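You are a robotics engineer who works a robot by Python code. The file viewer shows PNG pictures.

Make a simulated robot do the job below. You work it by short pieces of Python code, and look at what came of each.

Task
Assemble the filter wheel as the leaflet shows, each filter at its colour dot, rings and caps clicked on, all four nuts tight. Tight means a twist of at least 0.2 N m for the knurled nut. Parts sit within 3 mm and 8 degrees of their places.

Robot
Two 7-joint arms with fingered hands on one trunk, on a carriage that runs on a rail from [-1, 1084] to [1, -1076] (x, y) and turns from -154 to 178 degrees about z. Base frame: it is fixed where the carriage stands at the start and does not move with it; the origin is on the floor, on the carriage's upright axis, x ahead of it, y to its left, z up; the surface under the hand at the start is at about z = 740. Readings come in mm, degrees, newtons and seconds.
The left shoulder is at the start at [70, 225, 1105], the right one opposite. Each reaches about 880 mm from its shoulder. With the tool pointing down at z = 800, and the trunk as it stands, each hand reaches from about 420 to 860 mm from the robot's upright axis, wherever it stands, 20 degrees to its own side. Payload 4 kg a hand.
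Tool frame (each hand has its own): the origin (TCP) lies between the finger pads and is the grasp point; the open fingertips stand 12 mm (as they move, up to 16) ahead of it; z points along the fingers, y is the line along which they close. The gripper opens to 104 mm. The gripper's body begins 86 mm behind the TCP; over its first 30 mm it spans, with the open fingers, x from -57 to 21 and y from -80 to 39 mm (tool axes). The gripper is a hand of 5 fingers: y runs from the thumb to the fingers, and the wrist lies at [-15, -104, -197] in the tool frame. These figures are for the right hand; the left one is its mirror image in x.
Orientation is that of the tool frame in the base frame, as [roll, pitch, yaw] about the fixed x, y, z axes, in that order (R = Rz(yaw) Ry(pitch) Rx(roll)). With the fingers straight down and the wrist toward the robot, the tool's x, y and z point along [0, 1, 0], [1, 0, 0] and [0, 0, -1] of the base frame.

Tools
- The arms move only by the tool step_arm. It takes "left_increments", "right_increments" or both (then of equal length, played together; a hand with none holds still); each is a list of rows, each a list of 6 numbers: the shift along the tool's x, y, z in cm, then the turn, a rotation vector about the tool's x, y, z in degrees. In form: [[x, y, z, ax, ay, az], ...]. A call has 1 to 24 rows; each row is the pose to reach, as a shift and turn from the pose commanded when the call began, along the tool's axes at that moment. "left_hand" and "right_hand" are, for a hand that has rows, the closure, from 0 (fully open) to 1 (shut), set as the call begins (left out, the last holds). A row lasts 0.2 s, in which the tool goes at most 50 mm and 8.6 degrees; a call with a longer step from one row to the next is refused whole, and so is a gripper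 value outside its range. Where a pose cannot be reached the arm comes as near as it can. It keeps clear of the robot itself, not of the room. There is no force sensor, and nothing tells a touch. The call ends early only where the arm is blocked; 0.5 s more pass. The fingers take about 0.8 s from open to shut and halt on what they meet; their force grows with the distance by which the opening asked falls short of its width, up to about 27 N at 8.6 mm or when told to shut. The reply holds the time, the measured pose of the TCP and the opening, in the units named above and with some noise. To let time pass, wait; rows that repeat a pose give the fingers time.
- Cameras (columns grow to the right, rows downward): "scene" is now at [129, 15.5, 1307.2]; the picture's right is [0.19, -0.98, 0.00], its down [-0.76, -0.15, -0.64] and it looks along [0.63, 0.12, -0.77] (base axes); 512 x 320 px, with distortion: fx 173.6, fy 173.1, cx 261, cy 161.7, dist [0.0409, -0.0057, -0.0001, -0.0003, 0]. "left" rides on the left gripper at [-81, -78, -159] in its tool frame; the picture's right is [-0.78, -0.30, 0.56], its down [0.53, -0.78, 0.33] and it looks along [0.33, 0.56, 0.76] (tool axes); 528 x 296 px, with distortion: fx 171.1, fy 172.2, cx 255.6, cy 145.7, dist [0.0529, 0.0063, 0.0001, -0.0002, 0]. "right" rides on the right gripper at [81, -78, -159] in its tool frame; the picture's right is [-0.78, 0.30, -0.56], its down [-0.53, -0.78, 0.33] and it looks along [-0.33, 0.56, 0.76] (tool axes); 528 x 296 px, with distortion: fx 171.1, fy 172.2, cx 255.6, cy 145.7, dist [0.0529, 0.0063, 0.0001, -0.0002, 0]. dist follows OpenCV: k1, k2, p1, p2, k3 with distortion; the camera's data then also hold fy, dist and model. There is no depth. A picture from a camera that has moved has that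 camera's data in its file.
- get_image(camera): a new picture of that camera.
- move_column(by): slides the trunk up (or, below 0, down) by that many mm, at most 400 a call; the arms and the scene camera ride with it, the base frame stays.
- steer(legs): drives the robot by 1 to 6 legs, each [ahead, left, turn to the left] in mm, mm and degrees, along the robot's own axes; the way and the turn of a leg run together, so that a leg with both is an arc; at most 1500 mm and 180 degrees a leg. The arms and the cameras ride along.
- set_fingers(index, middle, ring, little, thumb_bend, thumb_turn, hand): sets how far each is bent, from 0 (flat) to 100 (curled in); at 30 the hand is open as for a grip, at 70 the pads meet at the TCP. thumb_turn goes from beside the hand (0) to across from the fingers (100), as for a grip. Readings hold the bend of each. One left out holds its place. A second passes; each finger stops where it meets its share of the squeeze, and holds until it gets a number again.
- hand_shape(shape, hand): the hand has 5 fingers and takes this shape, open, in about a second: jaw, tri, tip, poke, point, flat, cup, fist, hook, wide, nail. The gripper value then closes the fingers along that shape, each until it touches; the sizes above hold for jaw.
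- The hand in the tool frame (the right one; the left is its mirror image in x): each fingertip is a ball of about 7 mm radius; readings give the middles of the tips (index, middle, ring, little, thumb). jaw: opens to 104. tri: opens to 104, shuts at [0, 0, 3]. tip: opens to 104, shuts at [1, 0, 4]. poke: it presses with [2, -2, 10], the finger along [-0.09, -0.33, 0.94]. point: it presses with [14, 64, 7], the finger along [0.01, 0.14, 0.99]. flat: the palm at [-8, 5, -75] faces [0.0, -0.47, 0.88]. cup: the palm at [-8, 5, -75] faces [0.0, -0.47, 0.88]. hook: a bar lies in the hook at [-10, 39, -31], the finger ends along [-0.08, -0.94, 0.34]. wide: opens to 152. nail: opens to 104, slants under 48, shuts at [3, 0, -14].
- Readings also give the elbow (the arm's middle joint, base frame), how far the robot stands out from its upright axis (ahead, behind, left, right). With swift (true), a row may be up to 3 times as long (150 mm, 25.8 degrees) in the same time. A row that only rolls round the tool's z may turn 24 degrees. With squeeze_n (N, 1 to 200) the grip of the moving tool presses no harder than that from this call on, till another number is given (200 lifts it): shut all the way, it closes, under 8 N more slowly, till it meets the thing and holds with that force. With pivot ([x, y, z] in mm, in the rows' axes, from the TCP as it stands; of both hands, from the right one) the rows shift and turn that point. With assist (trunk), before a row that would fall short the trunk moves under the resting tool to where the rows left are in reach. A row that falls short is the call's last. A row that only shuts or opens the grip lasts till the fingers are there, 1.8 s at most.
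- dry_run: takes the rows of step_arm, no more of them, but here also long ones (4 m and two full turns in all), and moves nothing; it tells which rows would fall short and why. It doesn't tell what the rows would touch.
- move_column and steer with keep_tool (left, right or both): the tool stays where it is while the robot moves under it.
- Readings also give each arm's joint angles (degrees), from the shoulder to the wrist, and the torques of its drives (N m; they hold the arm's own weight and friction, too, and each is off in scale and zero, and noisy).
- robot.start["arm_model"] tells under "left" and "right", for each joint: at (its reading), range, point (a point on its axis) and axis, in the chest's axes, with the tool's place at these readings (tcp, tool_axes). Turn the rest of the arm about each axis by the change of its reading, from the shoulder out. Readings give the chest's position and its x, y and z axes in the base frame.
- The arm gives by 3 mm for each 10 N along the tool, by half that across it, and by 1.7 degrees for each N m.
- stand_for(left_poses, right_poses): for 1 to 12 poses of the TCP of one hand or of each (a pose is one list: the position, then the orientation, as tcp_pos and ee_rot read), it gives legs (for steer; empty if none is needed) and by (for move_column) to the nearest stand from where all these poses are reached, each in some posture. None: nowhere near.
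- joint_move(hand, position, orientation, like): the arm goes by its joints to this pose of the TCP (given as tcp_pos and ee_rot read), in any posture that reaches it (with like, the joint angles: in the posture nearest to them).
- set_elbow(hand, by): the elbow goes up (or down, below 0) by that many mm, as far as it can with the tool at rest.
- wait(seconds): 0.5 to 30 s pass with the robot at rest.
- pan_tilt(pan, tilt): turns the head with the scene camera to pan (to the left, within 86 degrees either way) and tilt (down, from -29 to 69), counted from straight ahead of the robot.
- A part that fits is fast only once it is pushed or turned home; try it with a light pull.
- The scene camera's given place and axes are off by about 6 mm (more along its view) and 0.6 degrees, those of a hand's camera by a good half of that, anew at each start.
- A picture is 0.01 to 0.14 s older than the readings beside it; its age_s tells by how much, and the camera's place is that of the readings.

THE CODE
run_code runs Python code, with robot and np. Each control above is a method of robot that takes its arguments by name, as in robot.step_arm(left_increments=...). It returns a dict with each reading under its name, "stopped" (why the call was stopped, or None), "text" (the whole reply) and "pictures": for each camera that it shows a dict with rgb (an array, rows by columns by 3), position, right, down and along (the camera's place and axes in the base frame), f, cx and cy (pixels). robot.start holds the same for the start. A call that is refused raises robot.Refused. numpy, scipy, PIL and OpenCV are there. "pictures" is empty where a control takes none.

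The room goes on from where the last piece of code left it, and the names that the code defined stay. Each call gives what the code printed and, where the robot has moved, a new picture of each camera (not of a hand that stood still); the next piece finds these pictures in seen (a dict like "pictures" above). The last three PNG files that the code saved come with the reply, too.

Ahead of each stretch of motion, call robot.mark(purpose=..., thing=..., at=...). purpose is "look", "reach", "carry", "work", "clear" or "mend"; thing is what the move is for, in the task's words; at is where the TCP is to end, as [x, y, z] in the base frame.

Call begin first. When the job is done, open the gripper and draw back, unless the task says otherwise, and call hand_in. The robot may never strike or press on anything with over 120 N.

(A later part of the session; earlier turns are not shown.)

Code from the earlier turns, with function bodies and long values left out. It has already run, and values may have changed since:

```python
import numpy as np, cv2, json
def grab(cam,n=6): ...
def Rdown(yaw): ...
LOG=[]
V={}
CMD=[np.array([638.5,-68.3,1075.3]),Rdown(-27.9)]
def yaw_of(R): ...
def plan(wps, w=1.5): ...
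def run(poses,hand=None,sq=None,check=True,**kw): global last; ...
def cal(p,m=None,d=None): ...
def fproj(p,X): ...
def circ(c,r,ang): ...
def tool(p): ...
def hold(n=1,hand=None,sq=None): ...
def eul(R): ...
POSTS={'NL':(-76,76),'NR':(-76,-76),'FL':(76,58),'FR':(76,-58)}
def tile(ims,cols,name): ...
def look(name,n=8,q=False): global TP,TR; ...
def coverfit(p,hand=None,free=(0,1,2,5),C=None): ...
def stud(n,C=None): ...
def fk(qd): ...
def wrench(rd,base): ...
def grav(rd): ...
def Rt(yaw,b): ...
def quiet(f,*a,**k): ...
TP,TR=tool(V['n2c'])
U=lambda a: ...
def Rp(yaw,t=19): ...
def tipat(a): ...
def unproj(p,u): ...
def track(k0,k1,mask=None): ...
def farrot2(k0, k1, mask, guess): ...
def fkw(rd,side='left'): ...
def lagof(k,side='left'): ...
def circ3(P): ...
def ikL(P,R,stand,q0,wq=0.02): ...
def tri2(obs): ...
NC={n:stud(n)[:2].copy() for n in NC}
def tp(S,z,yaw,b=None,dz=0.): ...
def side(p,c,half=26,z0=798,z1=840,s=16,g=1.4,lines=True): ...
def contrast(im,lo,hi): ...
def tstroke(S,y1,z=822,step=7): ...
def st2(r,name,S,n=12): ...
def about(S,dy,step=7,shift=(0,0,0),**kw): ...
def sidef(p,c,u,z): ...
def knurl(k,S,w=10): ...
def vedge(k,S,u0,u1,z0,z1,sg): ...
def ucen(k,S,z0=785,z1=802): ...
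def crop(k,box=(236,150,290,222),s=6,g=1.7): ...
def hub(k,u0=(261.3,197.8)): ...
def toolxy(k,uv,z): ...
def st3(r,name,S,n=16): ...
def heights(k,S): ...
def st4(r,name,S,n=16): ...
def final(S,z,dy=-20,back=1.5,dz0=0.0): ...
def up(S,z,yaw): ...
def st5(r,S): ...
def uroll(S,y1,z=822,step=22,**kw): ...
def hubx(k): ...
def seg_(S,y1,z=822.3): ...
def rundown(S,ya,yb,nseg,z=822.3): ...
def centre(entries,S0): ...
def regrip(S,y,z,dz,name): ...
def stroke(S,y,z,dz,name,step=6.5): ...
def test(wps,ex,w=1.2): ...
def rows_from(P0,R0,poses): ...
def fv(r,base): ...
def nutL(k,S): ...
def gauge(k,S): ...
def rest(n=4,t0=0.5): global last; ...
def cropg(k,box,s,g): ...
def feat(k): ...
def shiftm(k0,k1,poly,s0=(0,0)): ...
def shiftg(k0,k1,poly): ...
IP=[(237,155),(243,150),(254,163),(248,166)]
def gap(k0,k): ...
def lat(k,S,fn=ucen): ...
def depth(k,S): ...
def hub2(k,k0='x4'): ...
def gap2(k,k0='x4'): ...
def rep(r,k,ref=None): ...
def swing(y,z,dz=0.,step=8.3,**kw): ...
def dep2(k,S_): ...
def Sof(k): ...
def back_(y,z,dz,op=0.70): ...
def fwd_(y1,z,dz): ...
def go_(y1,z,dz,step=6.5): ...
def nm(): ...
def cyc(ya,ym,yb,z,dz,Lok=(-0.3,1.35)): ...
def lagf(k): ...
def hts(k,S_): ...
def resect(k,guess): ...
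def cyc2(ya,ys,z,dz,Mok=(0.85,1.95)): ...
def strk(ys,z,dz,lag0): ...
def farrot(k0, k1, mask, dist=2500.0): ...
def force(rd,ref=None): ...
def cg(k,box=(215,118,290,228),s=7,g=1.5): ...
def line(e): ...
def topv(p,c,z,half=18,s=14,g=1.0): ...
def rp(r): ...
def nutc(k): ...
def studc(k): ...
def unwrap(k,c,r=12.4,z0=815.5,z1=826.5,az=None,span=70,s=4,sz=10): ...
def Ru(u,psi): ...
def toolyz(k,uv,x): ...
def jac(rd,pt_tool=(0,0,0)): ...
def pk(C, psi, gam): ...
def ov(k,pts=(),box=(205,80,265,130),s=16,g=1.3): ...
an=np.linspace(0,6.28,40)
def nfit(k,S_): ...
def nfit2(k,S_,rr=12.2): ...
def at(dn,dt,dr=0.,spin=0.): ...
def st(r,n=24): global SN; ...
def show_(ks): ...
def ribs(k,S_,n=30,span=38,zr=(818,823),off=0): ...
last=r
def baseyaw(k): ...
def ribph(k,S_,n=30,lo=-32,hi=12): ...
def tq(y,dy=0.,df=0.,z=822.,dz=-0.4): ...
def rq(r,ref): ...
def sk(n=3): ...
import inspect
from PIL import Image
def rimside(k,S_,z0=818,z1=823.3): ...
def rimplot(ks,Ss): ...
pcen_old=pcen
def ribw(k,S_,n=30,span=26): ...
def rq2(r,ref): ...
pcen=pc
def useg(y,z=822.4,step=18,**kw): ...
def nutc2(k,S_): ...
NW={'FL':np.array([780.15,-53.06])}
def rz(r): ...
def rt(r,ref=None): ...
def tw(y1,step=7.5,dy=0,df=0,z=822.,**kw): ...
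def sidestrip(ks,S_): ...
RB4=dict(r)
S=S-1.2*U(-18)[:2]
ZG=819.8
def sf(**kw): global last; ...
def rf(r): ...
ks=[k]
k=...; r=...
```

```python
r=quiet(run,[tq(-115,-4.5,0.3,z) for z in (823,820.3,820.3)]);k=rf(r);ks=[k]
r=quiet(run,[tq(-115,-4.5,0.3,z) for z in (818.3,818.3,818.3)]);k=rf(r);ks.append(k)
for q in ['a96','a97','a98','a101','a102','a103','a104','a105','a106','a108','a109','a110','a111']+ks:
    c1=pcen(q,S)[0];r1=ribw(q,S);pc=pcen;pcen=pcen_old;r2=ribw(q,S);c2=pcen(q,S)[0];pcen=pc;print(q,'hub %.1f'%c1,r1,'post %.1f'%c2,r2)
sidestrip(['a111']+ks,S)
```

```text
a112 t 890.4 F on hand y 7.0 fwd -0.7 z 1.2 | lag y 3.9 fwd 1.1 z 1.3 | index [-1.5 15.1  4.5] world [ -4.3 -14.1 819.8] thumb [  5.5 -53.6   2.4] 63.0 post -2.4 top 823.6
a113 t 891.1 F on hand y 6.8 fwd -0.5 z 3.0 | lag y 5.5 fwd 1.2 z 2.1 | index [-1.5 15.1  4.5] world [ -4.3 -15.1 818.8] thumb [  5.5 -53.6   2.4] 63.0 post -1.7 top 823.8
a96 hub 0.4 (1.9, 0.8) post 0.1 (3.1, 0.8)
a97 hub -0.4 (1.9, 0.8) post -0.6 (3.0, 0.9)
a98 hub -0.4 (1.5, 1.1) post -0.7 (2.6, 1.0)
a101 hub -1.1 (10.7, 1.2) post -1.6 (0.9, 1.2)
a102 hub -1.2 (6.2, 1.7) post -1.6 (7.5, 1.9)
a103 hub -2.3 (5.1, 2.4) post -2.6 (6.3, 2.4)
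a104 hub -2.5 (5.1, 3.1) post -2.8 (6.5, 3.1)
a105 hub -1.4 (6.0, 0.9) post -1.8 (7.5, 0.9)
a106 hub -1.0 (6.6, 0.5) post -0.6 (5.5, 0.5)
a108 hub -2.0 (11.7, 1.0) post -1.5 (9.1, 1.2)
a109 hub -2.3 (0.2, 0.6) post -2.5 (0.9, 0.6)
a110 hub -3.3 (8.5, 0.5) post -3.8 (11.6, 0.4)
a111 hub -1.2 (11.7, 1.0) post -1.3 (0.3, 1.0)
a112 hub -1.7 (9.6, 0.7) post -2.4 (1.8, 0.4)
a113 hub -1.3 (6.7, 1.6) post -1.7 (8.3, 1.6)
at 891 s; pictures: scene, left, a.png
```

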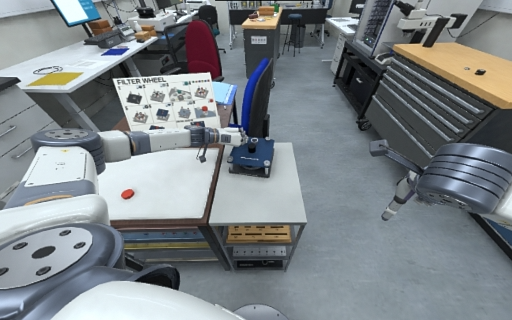

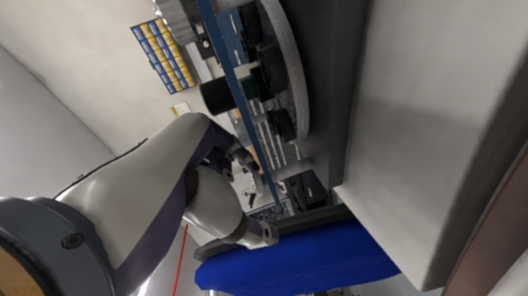

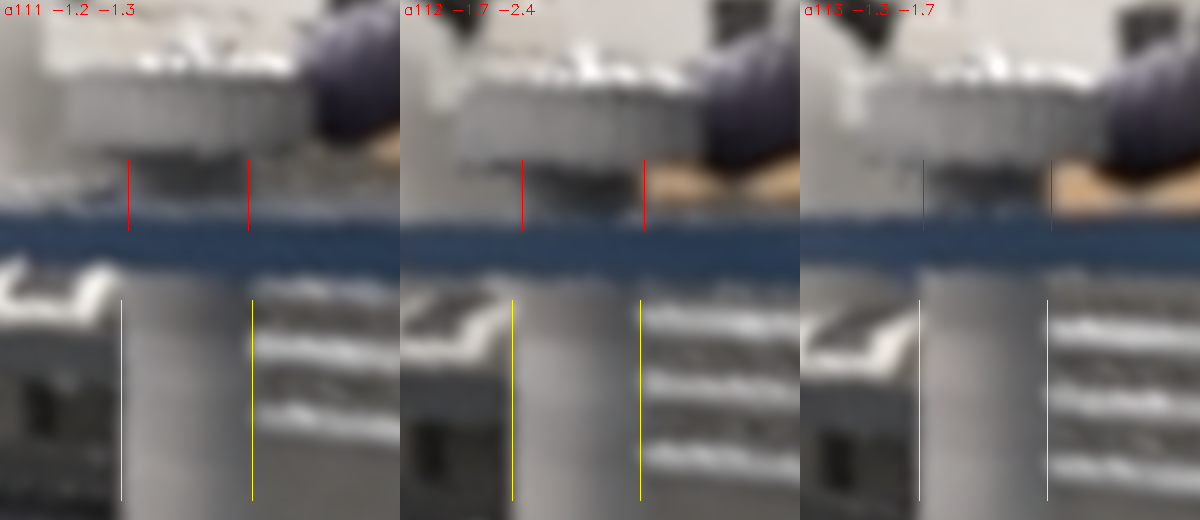

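```python
robot.mark(purpose='clear',thing='far-left knurled nut',at=tq(-115,z=846)[0].round().tolist())
NC['FL']=S.copy()
r=quiet(run,[tq(-115,a,0,z) for a,z in ((0,820),(1,822),(1,830),(0,846))],0.67,200);print(r['left_shape'],r['left_fingertips'][0],r['left_fingertips'][4],r['left_gripper_width'])
S=np.array([605.5,-159.5]);CUR='NR';NW['NR']=S.copy()
wps=[(tp(NC['FL']+[-15,-5],868,-112,dz=-0.4)[0],Rt(-112,66),30),(tp(S+[20,12],868,-62,dz=-0.4)[0],Rt(-62,66),42),(tq(-55,z=856)[0],Rt(-55,66),25),(tq(-55,z=840)[0],Rt(-55,66),15)]
ps=plan(wps);robot.mark(purpose='reach',thing='near-right knurled nut',at=ps[-1][0].round().tolist())
r=quiet(run,ps);k=nm();p=look(k,16);sidestrip([k],S)
x,info,e=nutc2(k,S);print(x,info)
```

```text
tip [-0.7, 23.3, 5.1] [-0.7, -25.6, 3.7] 32.4
a114 true [ 604.28 -159.61  840.88] yaw -55.34 tilt [42.95 29.73] true-cmd [ 1.1   1.52 -0.61] dz 0.05
[ 585.94 -161.72   12.2   824.3   816.8 ] (65, 0.24)
at 895 s; pictures: scene, left, a.png
```

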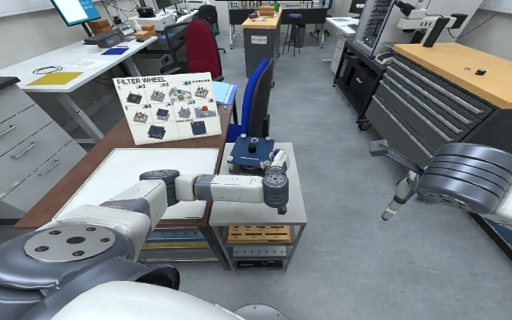

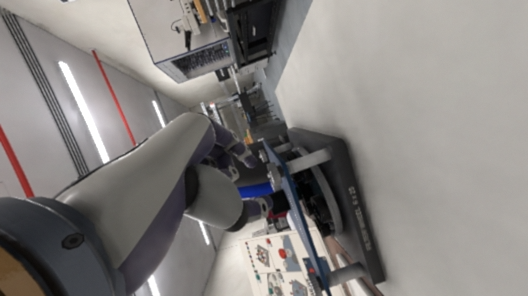

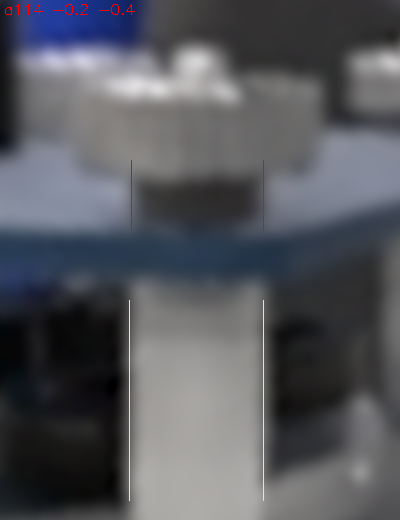

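```python
S=S-[0.6,1.0];ZG=820.8
r=quiet(run,[tq(-55,0,0,z) for z in (832,825,821.3,ZG)]);RB5=dict(r)
robot.mark(purpose='work',thing='near-right knurled nut',at=tq(-75,z=ZG)[0].round().tolist())
r=quiet(hold,1,0.9,9);k=rq2(r,RB5);sidestrip(['a114',k],S)
```

```text
a115 t 897.1 yaw -55 w 17.6 | push y -0.8 fwd 2.2 down 0.1 | lag y -0.1 fwd -0.3 z 0.4 | post -0.9 L -1.35 ix -0.25 hub 0.29 -1.94 gap 1.69 [-1.3, 15.4, 3.4] [0.2, -18.1, 3.1]
     D 0.40 rib (11.9, 1.0) sc 0.6
at 897 s; pictures: scene, left, a.png
```

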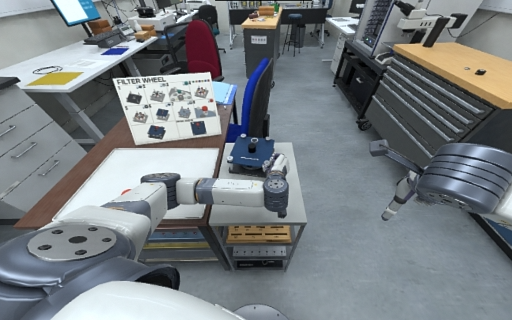

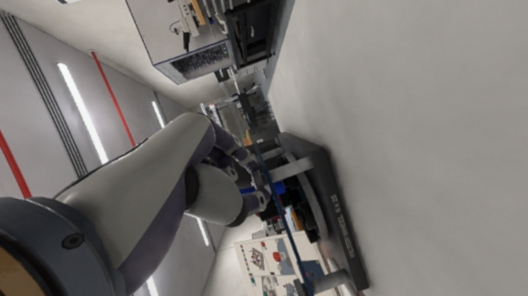

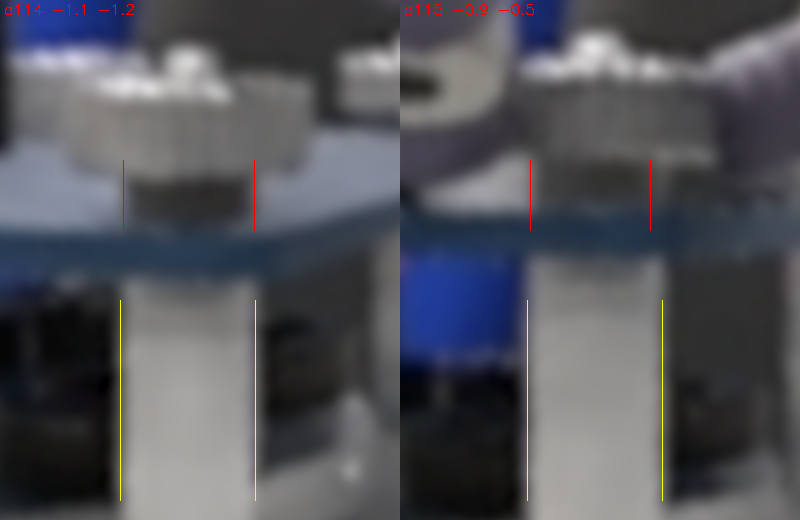

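```python
S=S+0.8*U(35)[:2]
robot.mark(purpose='look',thing='grip friction on the near-right knurled nut',at=CMD[0].round().tolist())
def rv(r,ref):
    k=nm();look(k,16,q=True);y=yaw_of(CMD[1]);F=CMD[1]@force(r,ref)[0];lag=(np.array(r['left_tcp_pos'])+TP)/2-CMD[0];ft=np.array(r['left_fingertips']);T,R_=tool(V[k])
    s=shiftg('x4',k,IP);c0=np.array([246.,158.]);a=toolxy(k,c0+s,-12)-toolxy(k,c0,-12);h=hub2(k)-hub2('x4')
    c,w=pcen_old(k,S);p=cal(V[k]);d=S-p['position'][:2];d/=np.linalg.norm(d);cb=vedge(k,S,c-4.5,c+4.5,803.5,809.5,-1)[0];hb=vedge(k,S,c-4,c+4,813.5,819.5,1)[0]
    X=np.r_[S+c*np.array([d[1],-d[0]]),hb];L=toolxy(k,fproj(p,X[None])[0],3.5)
    print('%s t %.1f F y %.1f fwd %.1f z %.1f | lag y %.1f fwd %.1f z %.1f | head edge in tool x %.2f y %.2f | ix x %.2f hub x %.2f gap %.2f'%(k,r['time_s'],F@U(y),F@U(y+90),F[2],lag@U(y),lag@U(y+90),lag[2],L[0],L[1],a[0],h[0],a[1]-h[1]),ft[0],ft[4]);return k
r=quiet(run,[tq(-55,0,0,ZG)]*3,1.0,200);ks=[rv(r,RB5)]
for dz_ in (-5,-7.5):
    r=quiet(run,[tq(-55,0,0,ZG+dz_)]*3);ks.append(rv(r,RB5))
    ft=np.array(r['left_fingertips'])
    if ft[0,1]-ft[4,1]<29 or ft[4,0]>2.5:break
sidestrip(ks,S)
```

```text
a116 t 897.9 F y -0.1 fwd -4.8 z 0.0 | lag y -0.3 fwd -1.5 z 0.6 | head edge in tool x -6.06 y -1.98 | ix x -0.86 hub x 0.09 gap -0.46 [-1.7 15.5  4.1] [ -1.1 -16.7   1.5]
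a117 t 898.6 F y -0.9 fwd -4.9 z 6.0 | lag y -0.0 fwd -1.0 z 4.0 | head edge in tool x -3.78 y -1.65 | ix x -1.06 hub x 0.72 gap -0.76 [-1.7 15.5  4.1] [ -0.5 -17.1   1.4]
a118 t 899.3 F y -0.1 fwd -5.8 z 8.6 | lag y 0.0 fwd -2.0 z 4.8 | head edge in tool x -2.83 y -1.53 | ix x -0.85 hub x 1.64 gap -0.81 [-1.7 15.5  4.1] [  1.1 -15.5   1.5]
at 899 s; pictures: scene, a.png
```

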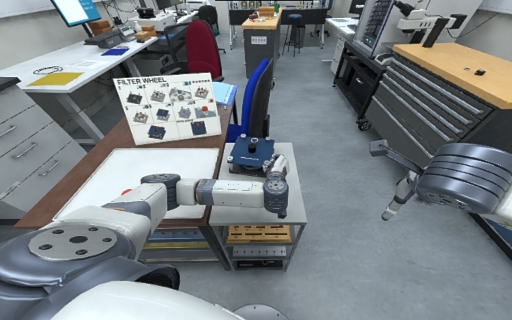

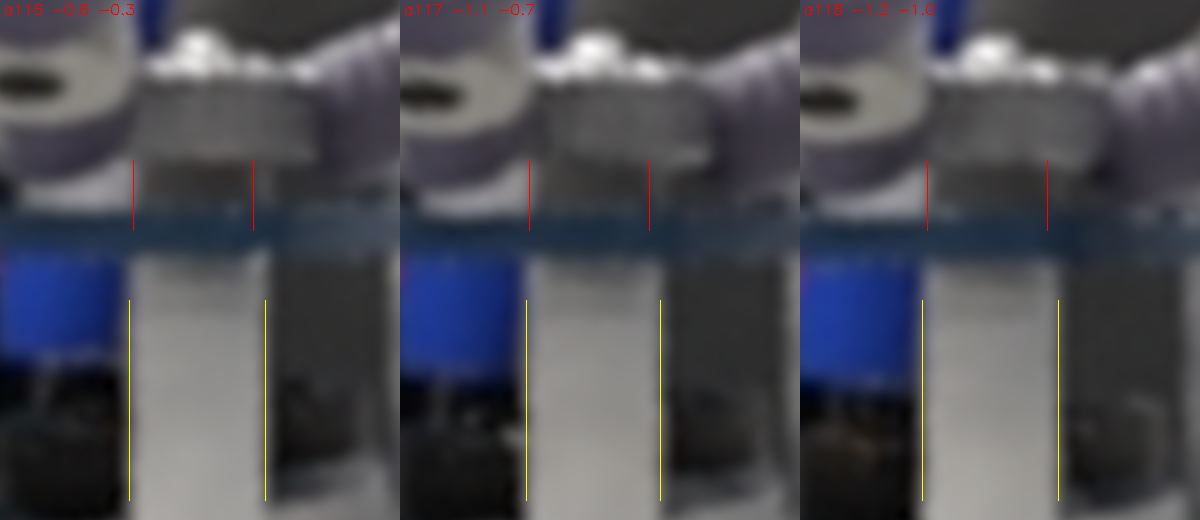

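```python
ref=LOG[322]['r']
for k in ('z8','z9','za0','za1','za2'):
    if k not in V:continue
    rd=V[k]['read'];c=V[k]['cmd'];F=c[1]@force(rd,ref)[0];T,R_=tool(V[k])
    print(k,rd['time_s'],F.round(1),'read z',rd['left_tcp_pos'][2],'cam z %.2f'%T[2],'cmd %.1f'%c[0][2],rd['left_fingertips'][0],rd['left_fingertips'][4])
sidestrip(['z8','z9','za0','za1'],(tool(V['z8'])[0]+tool(V['z8'])[1]@[-0.2,0,3.6])[:2])
```

```text
z8 669.2 [-1.4 -0.3  0.1] read z 823.2 cam z 823.67 cmd 824.2 [0.6, 16.6, 3.7] [-1.0, -16.2, 2.9]
z9 670.0 [-1.   0.8 12.3] read z 819.5 cam z 819.17 cmd 812.7 [0.6, 16.6, 3.7] [3.3, -16.3, 1.8]
za0 670.5 [-0.7  0.6 12.6] read z 819.5 cam z 819.15 cmd 812.7 [0.6, 16.6, 3.7] [3.3, -16.3, 1.8]
za1 671.0 [-0.8  0.5 12.7] read z 819.6 cam z 819.27 cmd 812.7 [0.6, 16.6, 3.7] [2.7, -16.3, 1.9]
za2 673.6 [-5.3 -2.3 16.8] read z 822.7 cam z 822.89 cmd 812.7 [-4.4, -8.0, -6.0] [-15.7, 19.4, -13.0]
at 899 s; pictures: a.png
```

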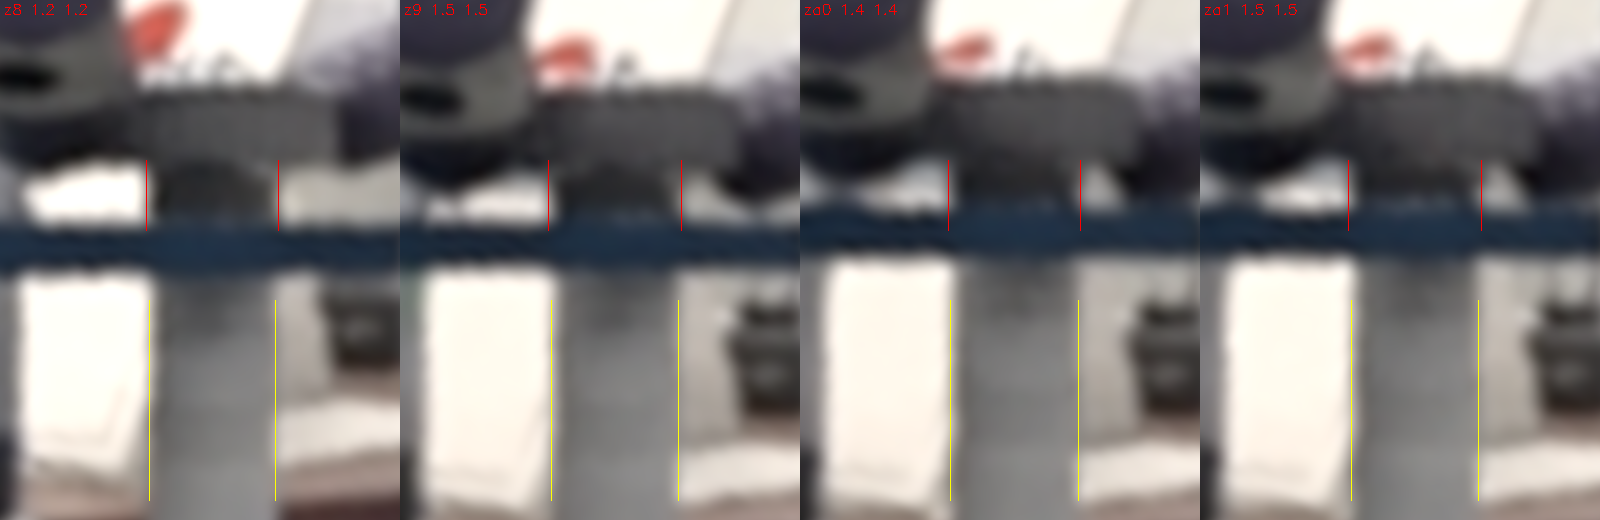

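```python
r=quiet(run,[tq(-55,0,0,z) for z in (ZG-3,ZG,ZG,ZG)]);ks.append(rv(r,RB5));sidestrip(ks,S)
```

```text
a119 t 900.2 F y -0.4 fwd -5.4 z -0.8 | lag y -0.3 fwd -1.6 z -0.8 | head edge in tool x -5.71 y -2.08 | ix x -1.20 hub x 0.39 gap -1.23 [-1.7 15.5  4.1] [ -0.3 -16.6   2.2]
at 900 s; pictures: scene, a.png
```

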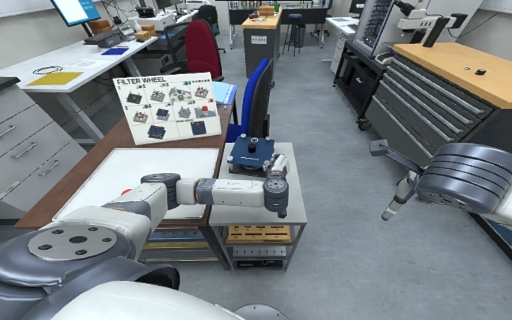

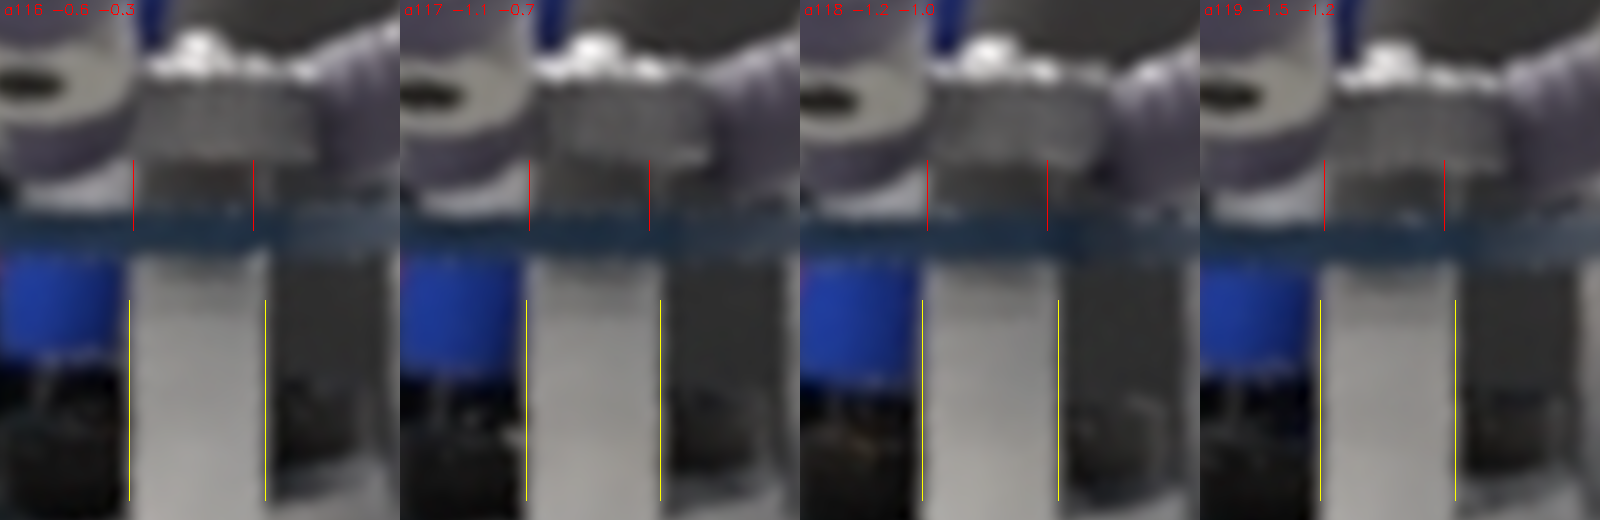

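```python
ks=[ks[-1]]
for df_ in (-7,-11,-14):
    r=quiet(run,[tq(-55,0,df_,ZG)]*3);ks.append(rv(r,RB5))
    ft=np.array(r['left_fingertips'])
    if ft[0,1]-ft[4,1]<29.5:break
sidestrip(ks,S)
```

```text
a120 t 901.1 F y 1.4 fwd -7.5 z -1.8 | lag y -0.1 fwd -2.3 z -0.1 | head edge in tool x -2.77 y -5.04 | ix x 0.02 hub x -0.76 gap -9.72 [-1.7  9.7  2.6] [ -1.7 -10.2   1.7]
at 901 s; pictures: scene, left, a.png
```

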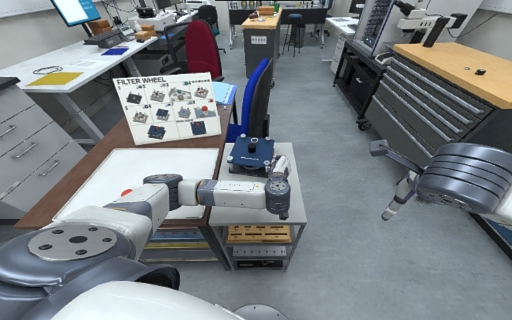

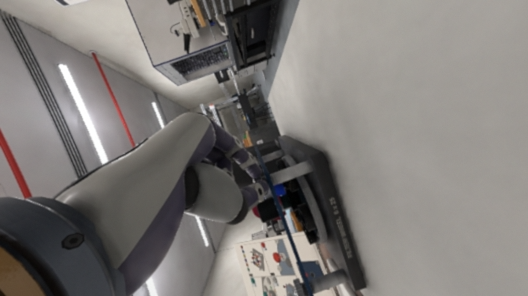

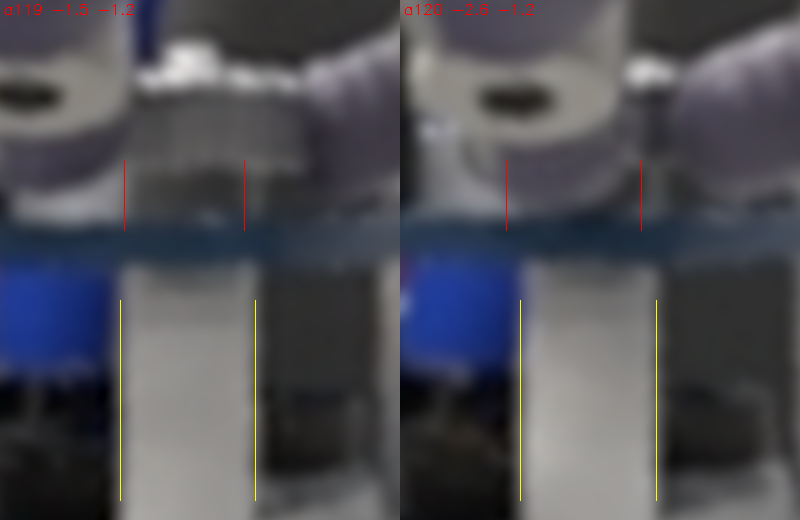

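```python
robot.mark(purpose='mend',thing='near-right knurled nut',at=CMD[0].round().tolist())
r=quiet(run,[tq(-55,0,-8,ZG)]*2,0.67,200);k=rv(r,RB5)
tile([crop(q,(236,146,286,216),8,1.7) for q in ('a115','a116','a118','a119')],4,'a.png')
```

```text
a121 t 902.4 F y -0.1 fwd -0.8 z 0.2 | lag y -0.7 fwd 1.1 z 0.8 | head edge in tool x -5.90 y -3.69 | ix x -0.39 hub x -4.53 gap 12.23 [ 0.2 25.2  4.3] [  0.4 -25.7   2.3]
at 902 s; pictures: scene, left, a.png
```

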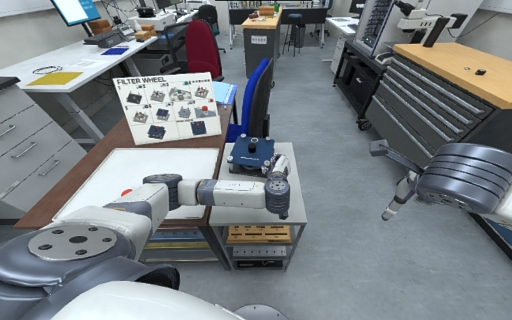

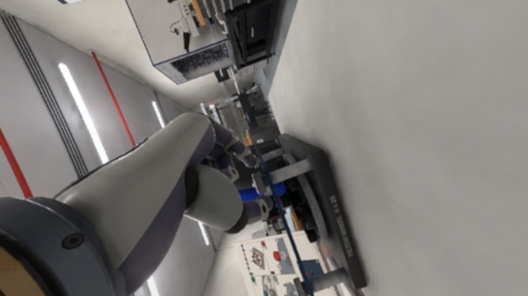

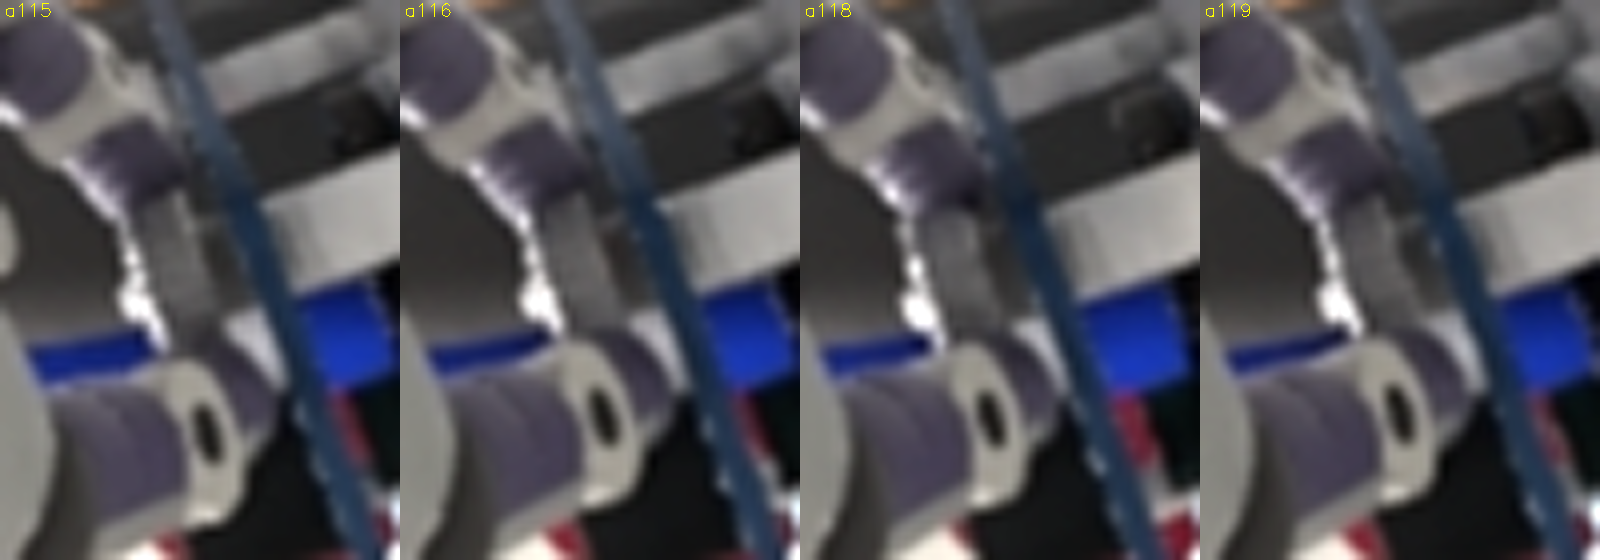

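```python
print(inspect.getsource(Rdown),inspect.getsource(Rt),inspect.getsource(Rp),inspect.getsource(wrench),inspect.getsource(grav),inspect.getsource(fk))
PALM=np.array([8.,5,-75]);PN=np.array([0,-0.47,0.88]);PN/=np.linalg.norm(PN);PFD=np.array([0,PN[2],-PN[1]])
def Rpalm(psi,gam=28.1,spin=0.):
    # palm normal n, downhill azimuth psi; spin = angle of the fingers from downhill, within the palm plane (CCW from above)
    g=np.radians(gam);d=np.cos(g)*U(psi)-np.sin(g)*np.array([0,0,1.]);n=-np.sin(g)*U(psi)-np.cos(g)*np.array([0,0,1.]);t=U(psi+90)
    s=np.radians(spin);f=np.cos(s)*d+np.sin(s)*t;x=np.cross(f,n)
    return np.c_[x,f,n]@np.c_[[1,0,0],PFD,PN].T
print(Rpalm(-110).round(2),Rdown(-110).round(2))
def ppose(S_,psi,gam,spin,dn=0,dt=0,pt=PALM):
    R_=Rpalm(psi,gam,spin);c=np.r_[S_[:2],824.3]+12.0*U(psi);return c+dn*(R_@PN)+dt*U(psi-90)-R_@pt,R_
NC['NR']=S.copy()
for n,opts in {'NR':[(-110,0),(-130,0),(-145,0),(-145,40),(-100,60),(170,-90)],'NL':[(80,0),(100,0),(80,-90),(100,-60),(125,-90)],'FL':[(-10,0),(20,0),(45,-45),(60,-80)],'FR':[(-10,0),(-40,0),(-60,30)]}.items():
    for psi,spin in opts:
        ps=[ppose(stud(n),psi,g,spin,dn,dt) for g,dn,dt in((30,-50,0),(30,0,0),(38,35,0),(38,35,25))]
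        o=robot.stand_for(left_poses=[list(p_[0])+list(eul(p_[1])) for p_ in ps]);print(n,psi,spin,ps[1][0].round(0),o['text'][:110].replace('\n',' '))
```

```text
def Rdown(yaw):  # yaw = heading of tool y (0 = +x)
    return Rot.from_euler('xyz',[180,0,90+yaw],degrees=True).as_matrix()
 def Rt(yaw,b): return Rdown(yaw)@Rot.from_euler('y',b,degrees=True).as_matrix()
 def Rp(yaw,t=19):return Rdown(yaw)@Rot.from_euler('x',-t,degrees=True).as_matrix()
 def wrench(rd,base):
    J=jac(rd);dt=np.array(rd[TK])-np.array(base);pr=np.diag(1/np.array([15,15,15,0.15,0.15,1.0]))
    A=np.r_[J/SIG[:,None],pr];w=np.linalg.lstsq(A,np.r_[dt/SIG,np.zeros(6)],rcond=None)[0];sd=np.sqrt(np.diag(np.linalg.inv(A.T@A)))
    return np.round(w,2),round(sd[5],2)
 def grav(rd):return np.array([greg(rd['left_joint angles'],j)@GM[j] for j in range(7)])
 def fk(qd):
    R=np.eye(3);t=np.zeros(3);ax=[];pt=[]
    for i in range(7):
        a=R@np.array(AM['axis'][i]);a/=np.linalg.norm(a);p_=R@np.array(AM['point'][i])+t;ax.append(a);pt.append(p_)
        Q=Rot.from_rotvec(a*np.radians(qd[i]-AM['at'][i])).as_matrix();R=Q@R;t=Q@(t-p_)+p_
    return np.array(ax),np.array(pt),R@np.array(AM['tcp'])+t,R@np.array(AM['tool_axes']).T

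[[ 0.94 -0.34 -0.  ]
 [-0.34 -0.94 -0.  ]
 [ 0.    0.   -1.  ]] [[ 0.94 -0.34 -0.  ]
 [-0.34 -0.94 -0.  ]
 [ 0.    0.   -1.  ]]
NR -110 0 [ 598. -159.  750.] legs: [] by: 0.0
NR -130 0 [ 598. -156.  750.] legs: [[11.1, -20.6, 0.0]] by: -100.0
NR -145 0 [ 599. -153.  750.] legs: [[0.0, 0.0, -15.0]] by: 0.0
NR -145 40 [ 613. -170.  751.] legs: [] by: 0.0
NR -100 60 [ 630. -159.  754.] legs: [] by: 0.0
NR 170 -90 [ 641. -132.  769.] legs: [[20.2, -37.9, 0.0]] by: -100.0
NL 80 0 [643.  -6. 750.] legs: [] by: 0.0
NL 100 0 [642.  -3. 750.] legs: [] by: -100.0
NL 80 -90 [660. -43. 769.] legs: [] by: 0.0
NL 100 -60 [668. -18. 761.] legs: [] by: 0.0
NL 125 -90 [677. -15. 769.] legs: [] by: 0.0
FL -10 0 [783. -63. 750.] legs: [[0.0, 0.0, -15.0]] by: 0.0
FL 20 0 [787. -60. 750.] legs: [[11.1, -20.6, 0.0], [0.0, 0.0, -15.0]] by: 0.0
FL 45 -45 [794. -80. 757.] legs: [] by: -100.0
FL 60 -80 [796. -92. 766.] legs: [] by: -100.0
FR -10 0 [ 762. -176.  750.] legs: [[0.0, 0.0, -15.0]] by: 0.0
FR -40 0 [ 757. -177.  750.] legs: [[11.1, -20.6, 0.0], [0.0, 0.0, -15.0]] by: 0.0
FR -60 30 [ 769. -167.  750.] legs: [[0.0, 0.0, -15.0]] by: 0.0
at 902 s; pictures: scene
```

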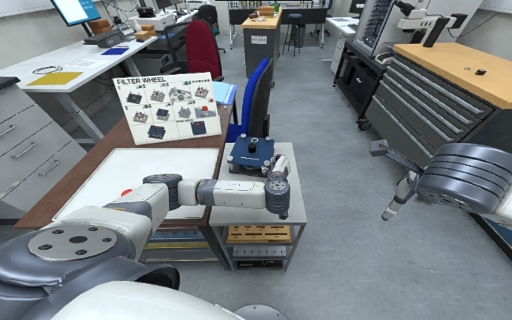

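```python
P0_,R0_=CMD[0].copy(),CMD[1].copy();Pg,Rg=ppose(S,-105,33,-10);print(Pg,eul(Rg),yaw_of(Rg))
wps=[(P0_+[0,0,12],R0_,12),(P0_+[0,0,34],Rt(-60,60),24),(np.r_[Pg[:2],862],Rg,40)]
ps=plan(wps);robot.mark(purpose='reach',thing='near-right knurled nut, to roll it tight with the palm',at=Pg.round().tolist())
r=quiet(run,ps);k=nm();p=look(k,16)
P,R,info,e=coverfit(p);print(k,P.round(2),eul(R).round(2),info,{n:stud(n,(P,R))[:2].round(1) for n in POSTS});C_new=(P,R)
r=robot.hand_shape(shape='flat',hand='left');last=r;print(r['left_fingertips'],r['left_bend'],r['left_joint angles'])
```

```text
[ 593.   -155.71  751.01] [-175.51    5.43  -23.41] -113.83786931824123
a122 true [ 593.49 -155.2   861.89] yaw -114.24 tilt [-3.42  5.93] true-cmd [ 0.48  0.5  -0.11] dz 0.25
a122 [694.12 -97.88 810.16] [  0.     0.   -10.35] (35, 0.024) {'NL': array([633.3, -10.2]), 'NR': array([ 606.1, -159. ]), 'FL': array([778.8, -55.5]), 'FR': array([ 758. , -168.6])}
[[-10.6, 94.0, -21.9], [10.6, 100.0, -12.5], [31.9, 88.7, -16.0], [55.9, 66.7, -28.7], [-46.4, 53.2, -45.9]] [2.0, 5.0, 8.0, 14.0, 73.0, 17.0] [58.2, 45.7, -49.3, 83.9, 96.3, -88.9, -53.3]
at 907 s; pictures: scene, left
```

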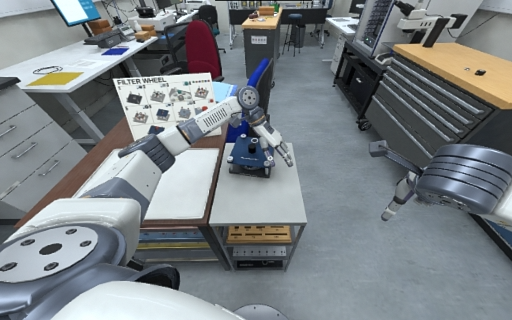

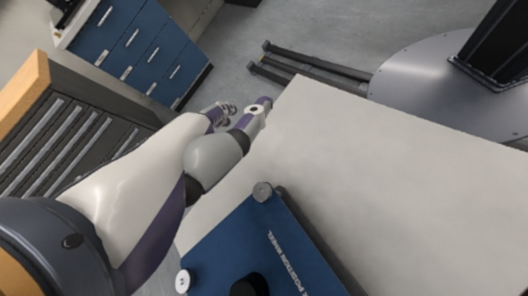

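```python
COV=C_new;S=stud('NR')[:2];NC['NR']=S.copy()
k=nm();p=look(k,16);T,R_=tool(V[k])
def palmgrid(T,R_):
    o=[]
    for a in (-40,-20,0,20,40):o.append((np.array([T+R_@(PALM+[a,0,0]+b*PFD) for b in np.arange(-60,61,5)]),(255,255,0) if a else (255,0,0)))
    o.append((np.array([T+R_@(PALM+[a,0,0]) for a in np.arange(-40,41,4)]),(0,255,0)))
    o.append((np.array([T+R_@np.array(f_) for f_ in last['left_fingertips']]),(0,255,255)));return o
Image.fromarray(ov(k,palmgrid(T,R_),box=(40,70,320,296),s=5,g=1.2)).save('a.png')
ft=np.array(last['left_fingertips']);print('tips: across, along, out of plane',np.c_[ft[:,0]-8,(ft-PALM)@PFD,(ft-PALM)@PN].round(1))
q=grab('scene',16);Image.fromarray(q['rgb'][70:200,200:330]).resize((910,910),Image.LANCZOS).save('b.png')
```

```text
a123 true [ 593.99 -155.33  861.65] yaw -114.17 tilt [-3.3   6.03] true-cmd [ 0.99  0.38 -0.35] dz 0.11
tips: across, along, out of plane [[-18.6 103.5   4.9]
 [  2.6 113.2  10.4]
 [ 23.9 101.6  12.6]
 [ 47.9  76.2  11.8]
 [-54.4  56.2   3. ]]
at 907 s; pictures: a.png, b.png
```

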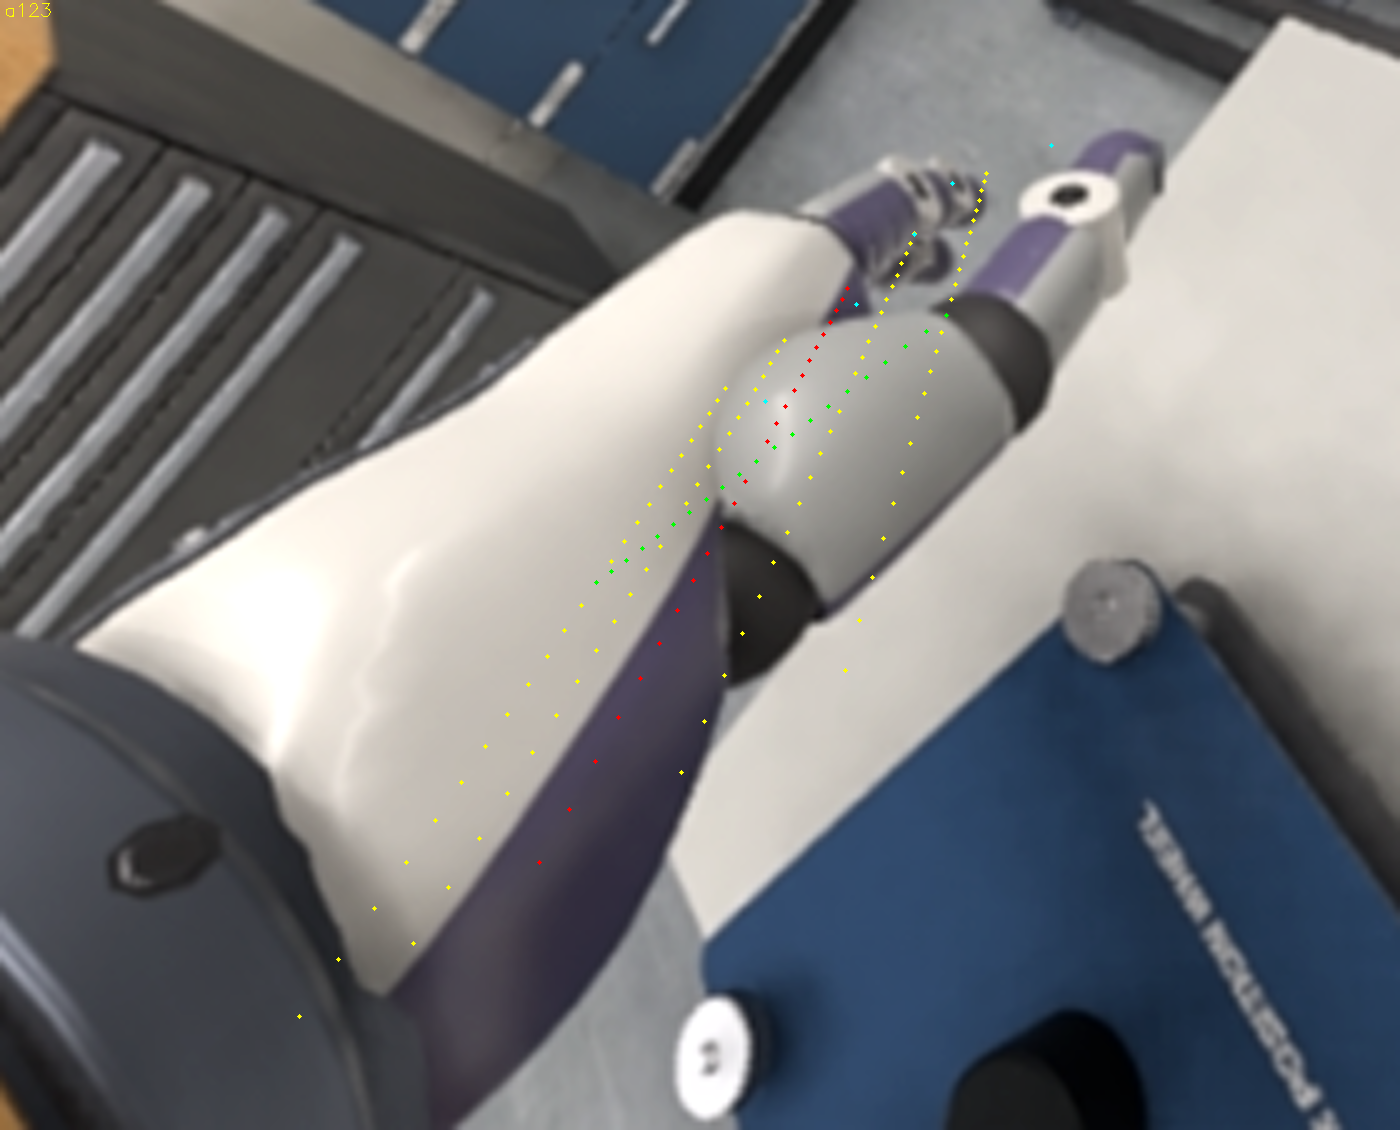

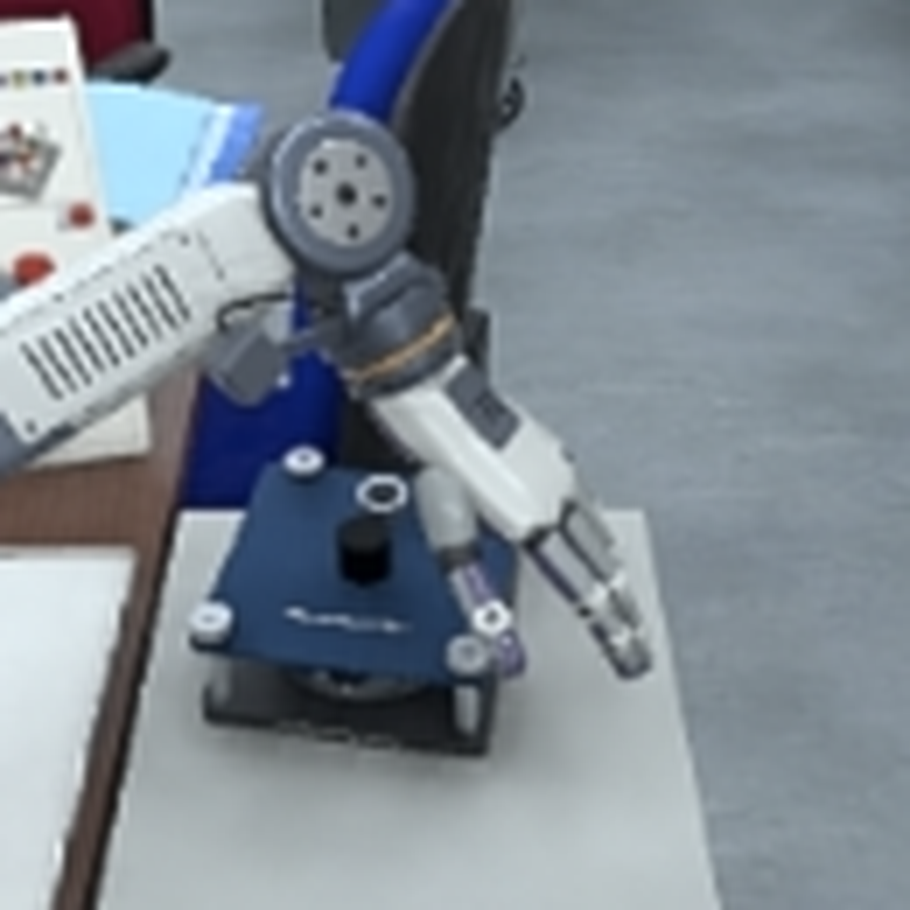

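```python
PSI,GAM,SPIN=-105,33,-10
def pq(dn,dt=0,dg=0,ds=0):
    P_,R_=ppose(S,PSI,GAM+dg,SPIN+ds,0,0);R0=Rpalm(PSI,GAM,SPIN);return P_+dn*(R0@PN)+dt*U(PSI-90),R_
ps=plan([(pq(-45)[0]+[0,0,10],pq(0)[1],25),(pq(-15)[0],pq(0)[1],14)]);r=quiet(run,ps+ps[-1:])
RB6=dict(r);k=nm();p=look(k,16);T,R_=tool(V[k])
ft=np.array(last['left_fingertips']);print('tips: across, along, out of plane',np.c_[ft[:,0]-8,(ft-PALM)@PFD,(ft-PALM)@PN].round(1),'world z',(ft@R_.T+T)[:,2].round(0),r['left_bend'])
print('F',force(r)[0].round(1),r['left_joint torques'])
Image.fromarray(ov(k,palmgrid(T,R_)+[(circ(np.r_[S,824.3],12.2,an),(255,0,255))],box=(40,70,320,296),s=5,g=1.2)).save('a.png')
q=grab('scene',16);Image.fromarray(q['rgb'][90:220,200:330]).resize((910,910),Image.LANCZOS).save('b.png')
```

```text
a124 true [ 593.14 -162.77  763.22] yaw -114.13 tilt [-3.27  6.08] true-cmd [ 1.7  -0.26 -0.37] dz -0.28
tips: across, along, out of plane [[-19.  103.5   0.7]
 [  2.9 114.8   0.6]
 [ 25.9 105.1   1.3]
 [ 47.   80.1   0.5]
 [-48.6  57.5   0.1]] world z [783. 775. 777. 789. 810.] [1.0, 0.0, 0.0, 0.0, 70.0, 0.0]
F [-0.2 -1.6 -0.7] [14.04, 3.08, 8.75, 2.7, 0.68, 0.44, 0.09]
at 908 s; pictures: scene, left, a.png, b.png
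```

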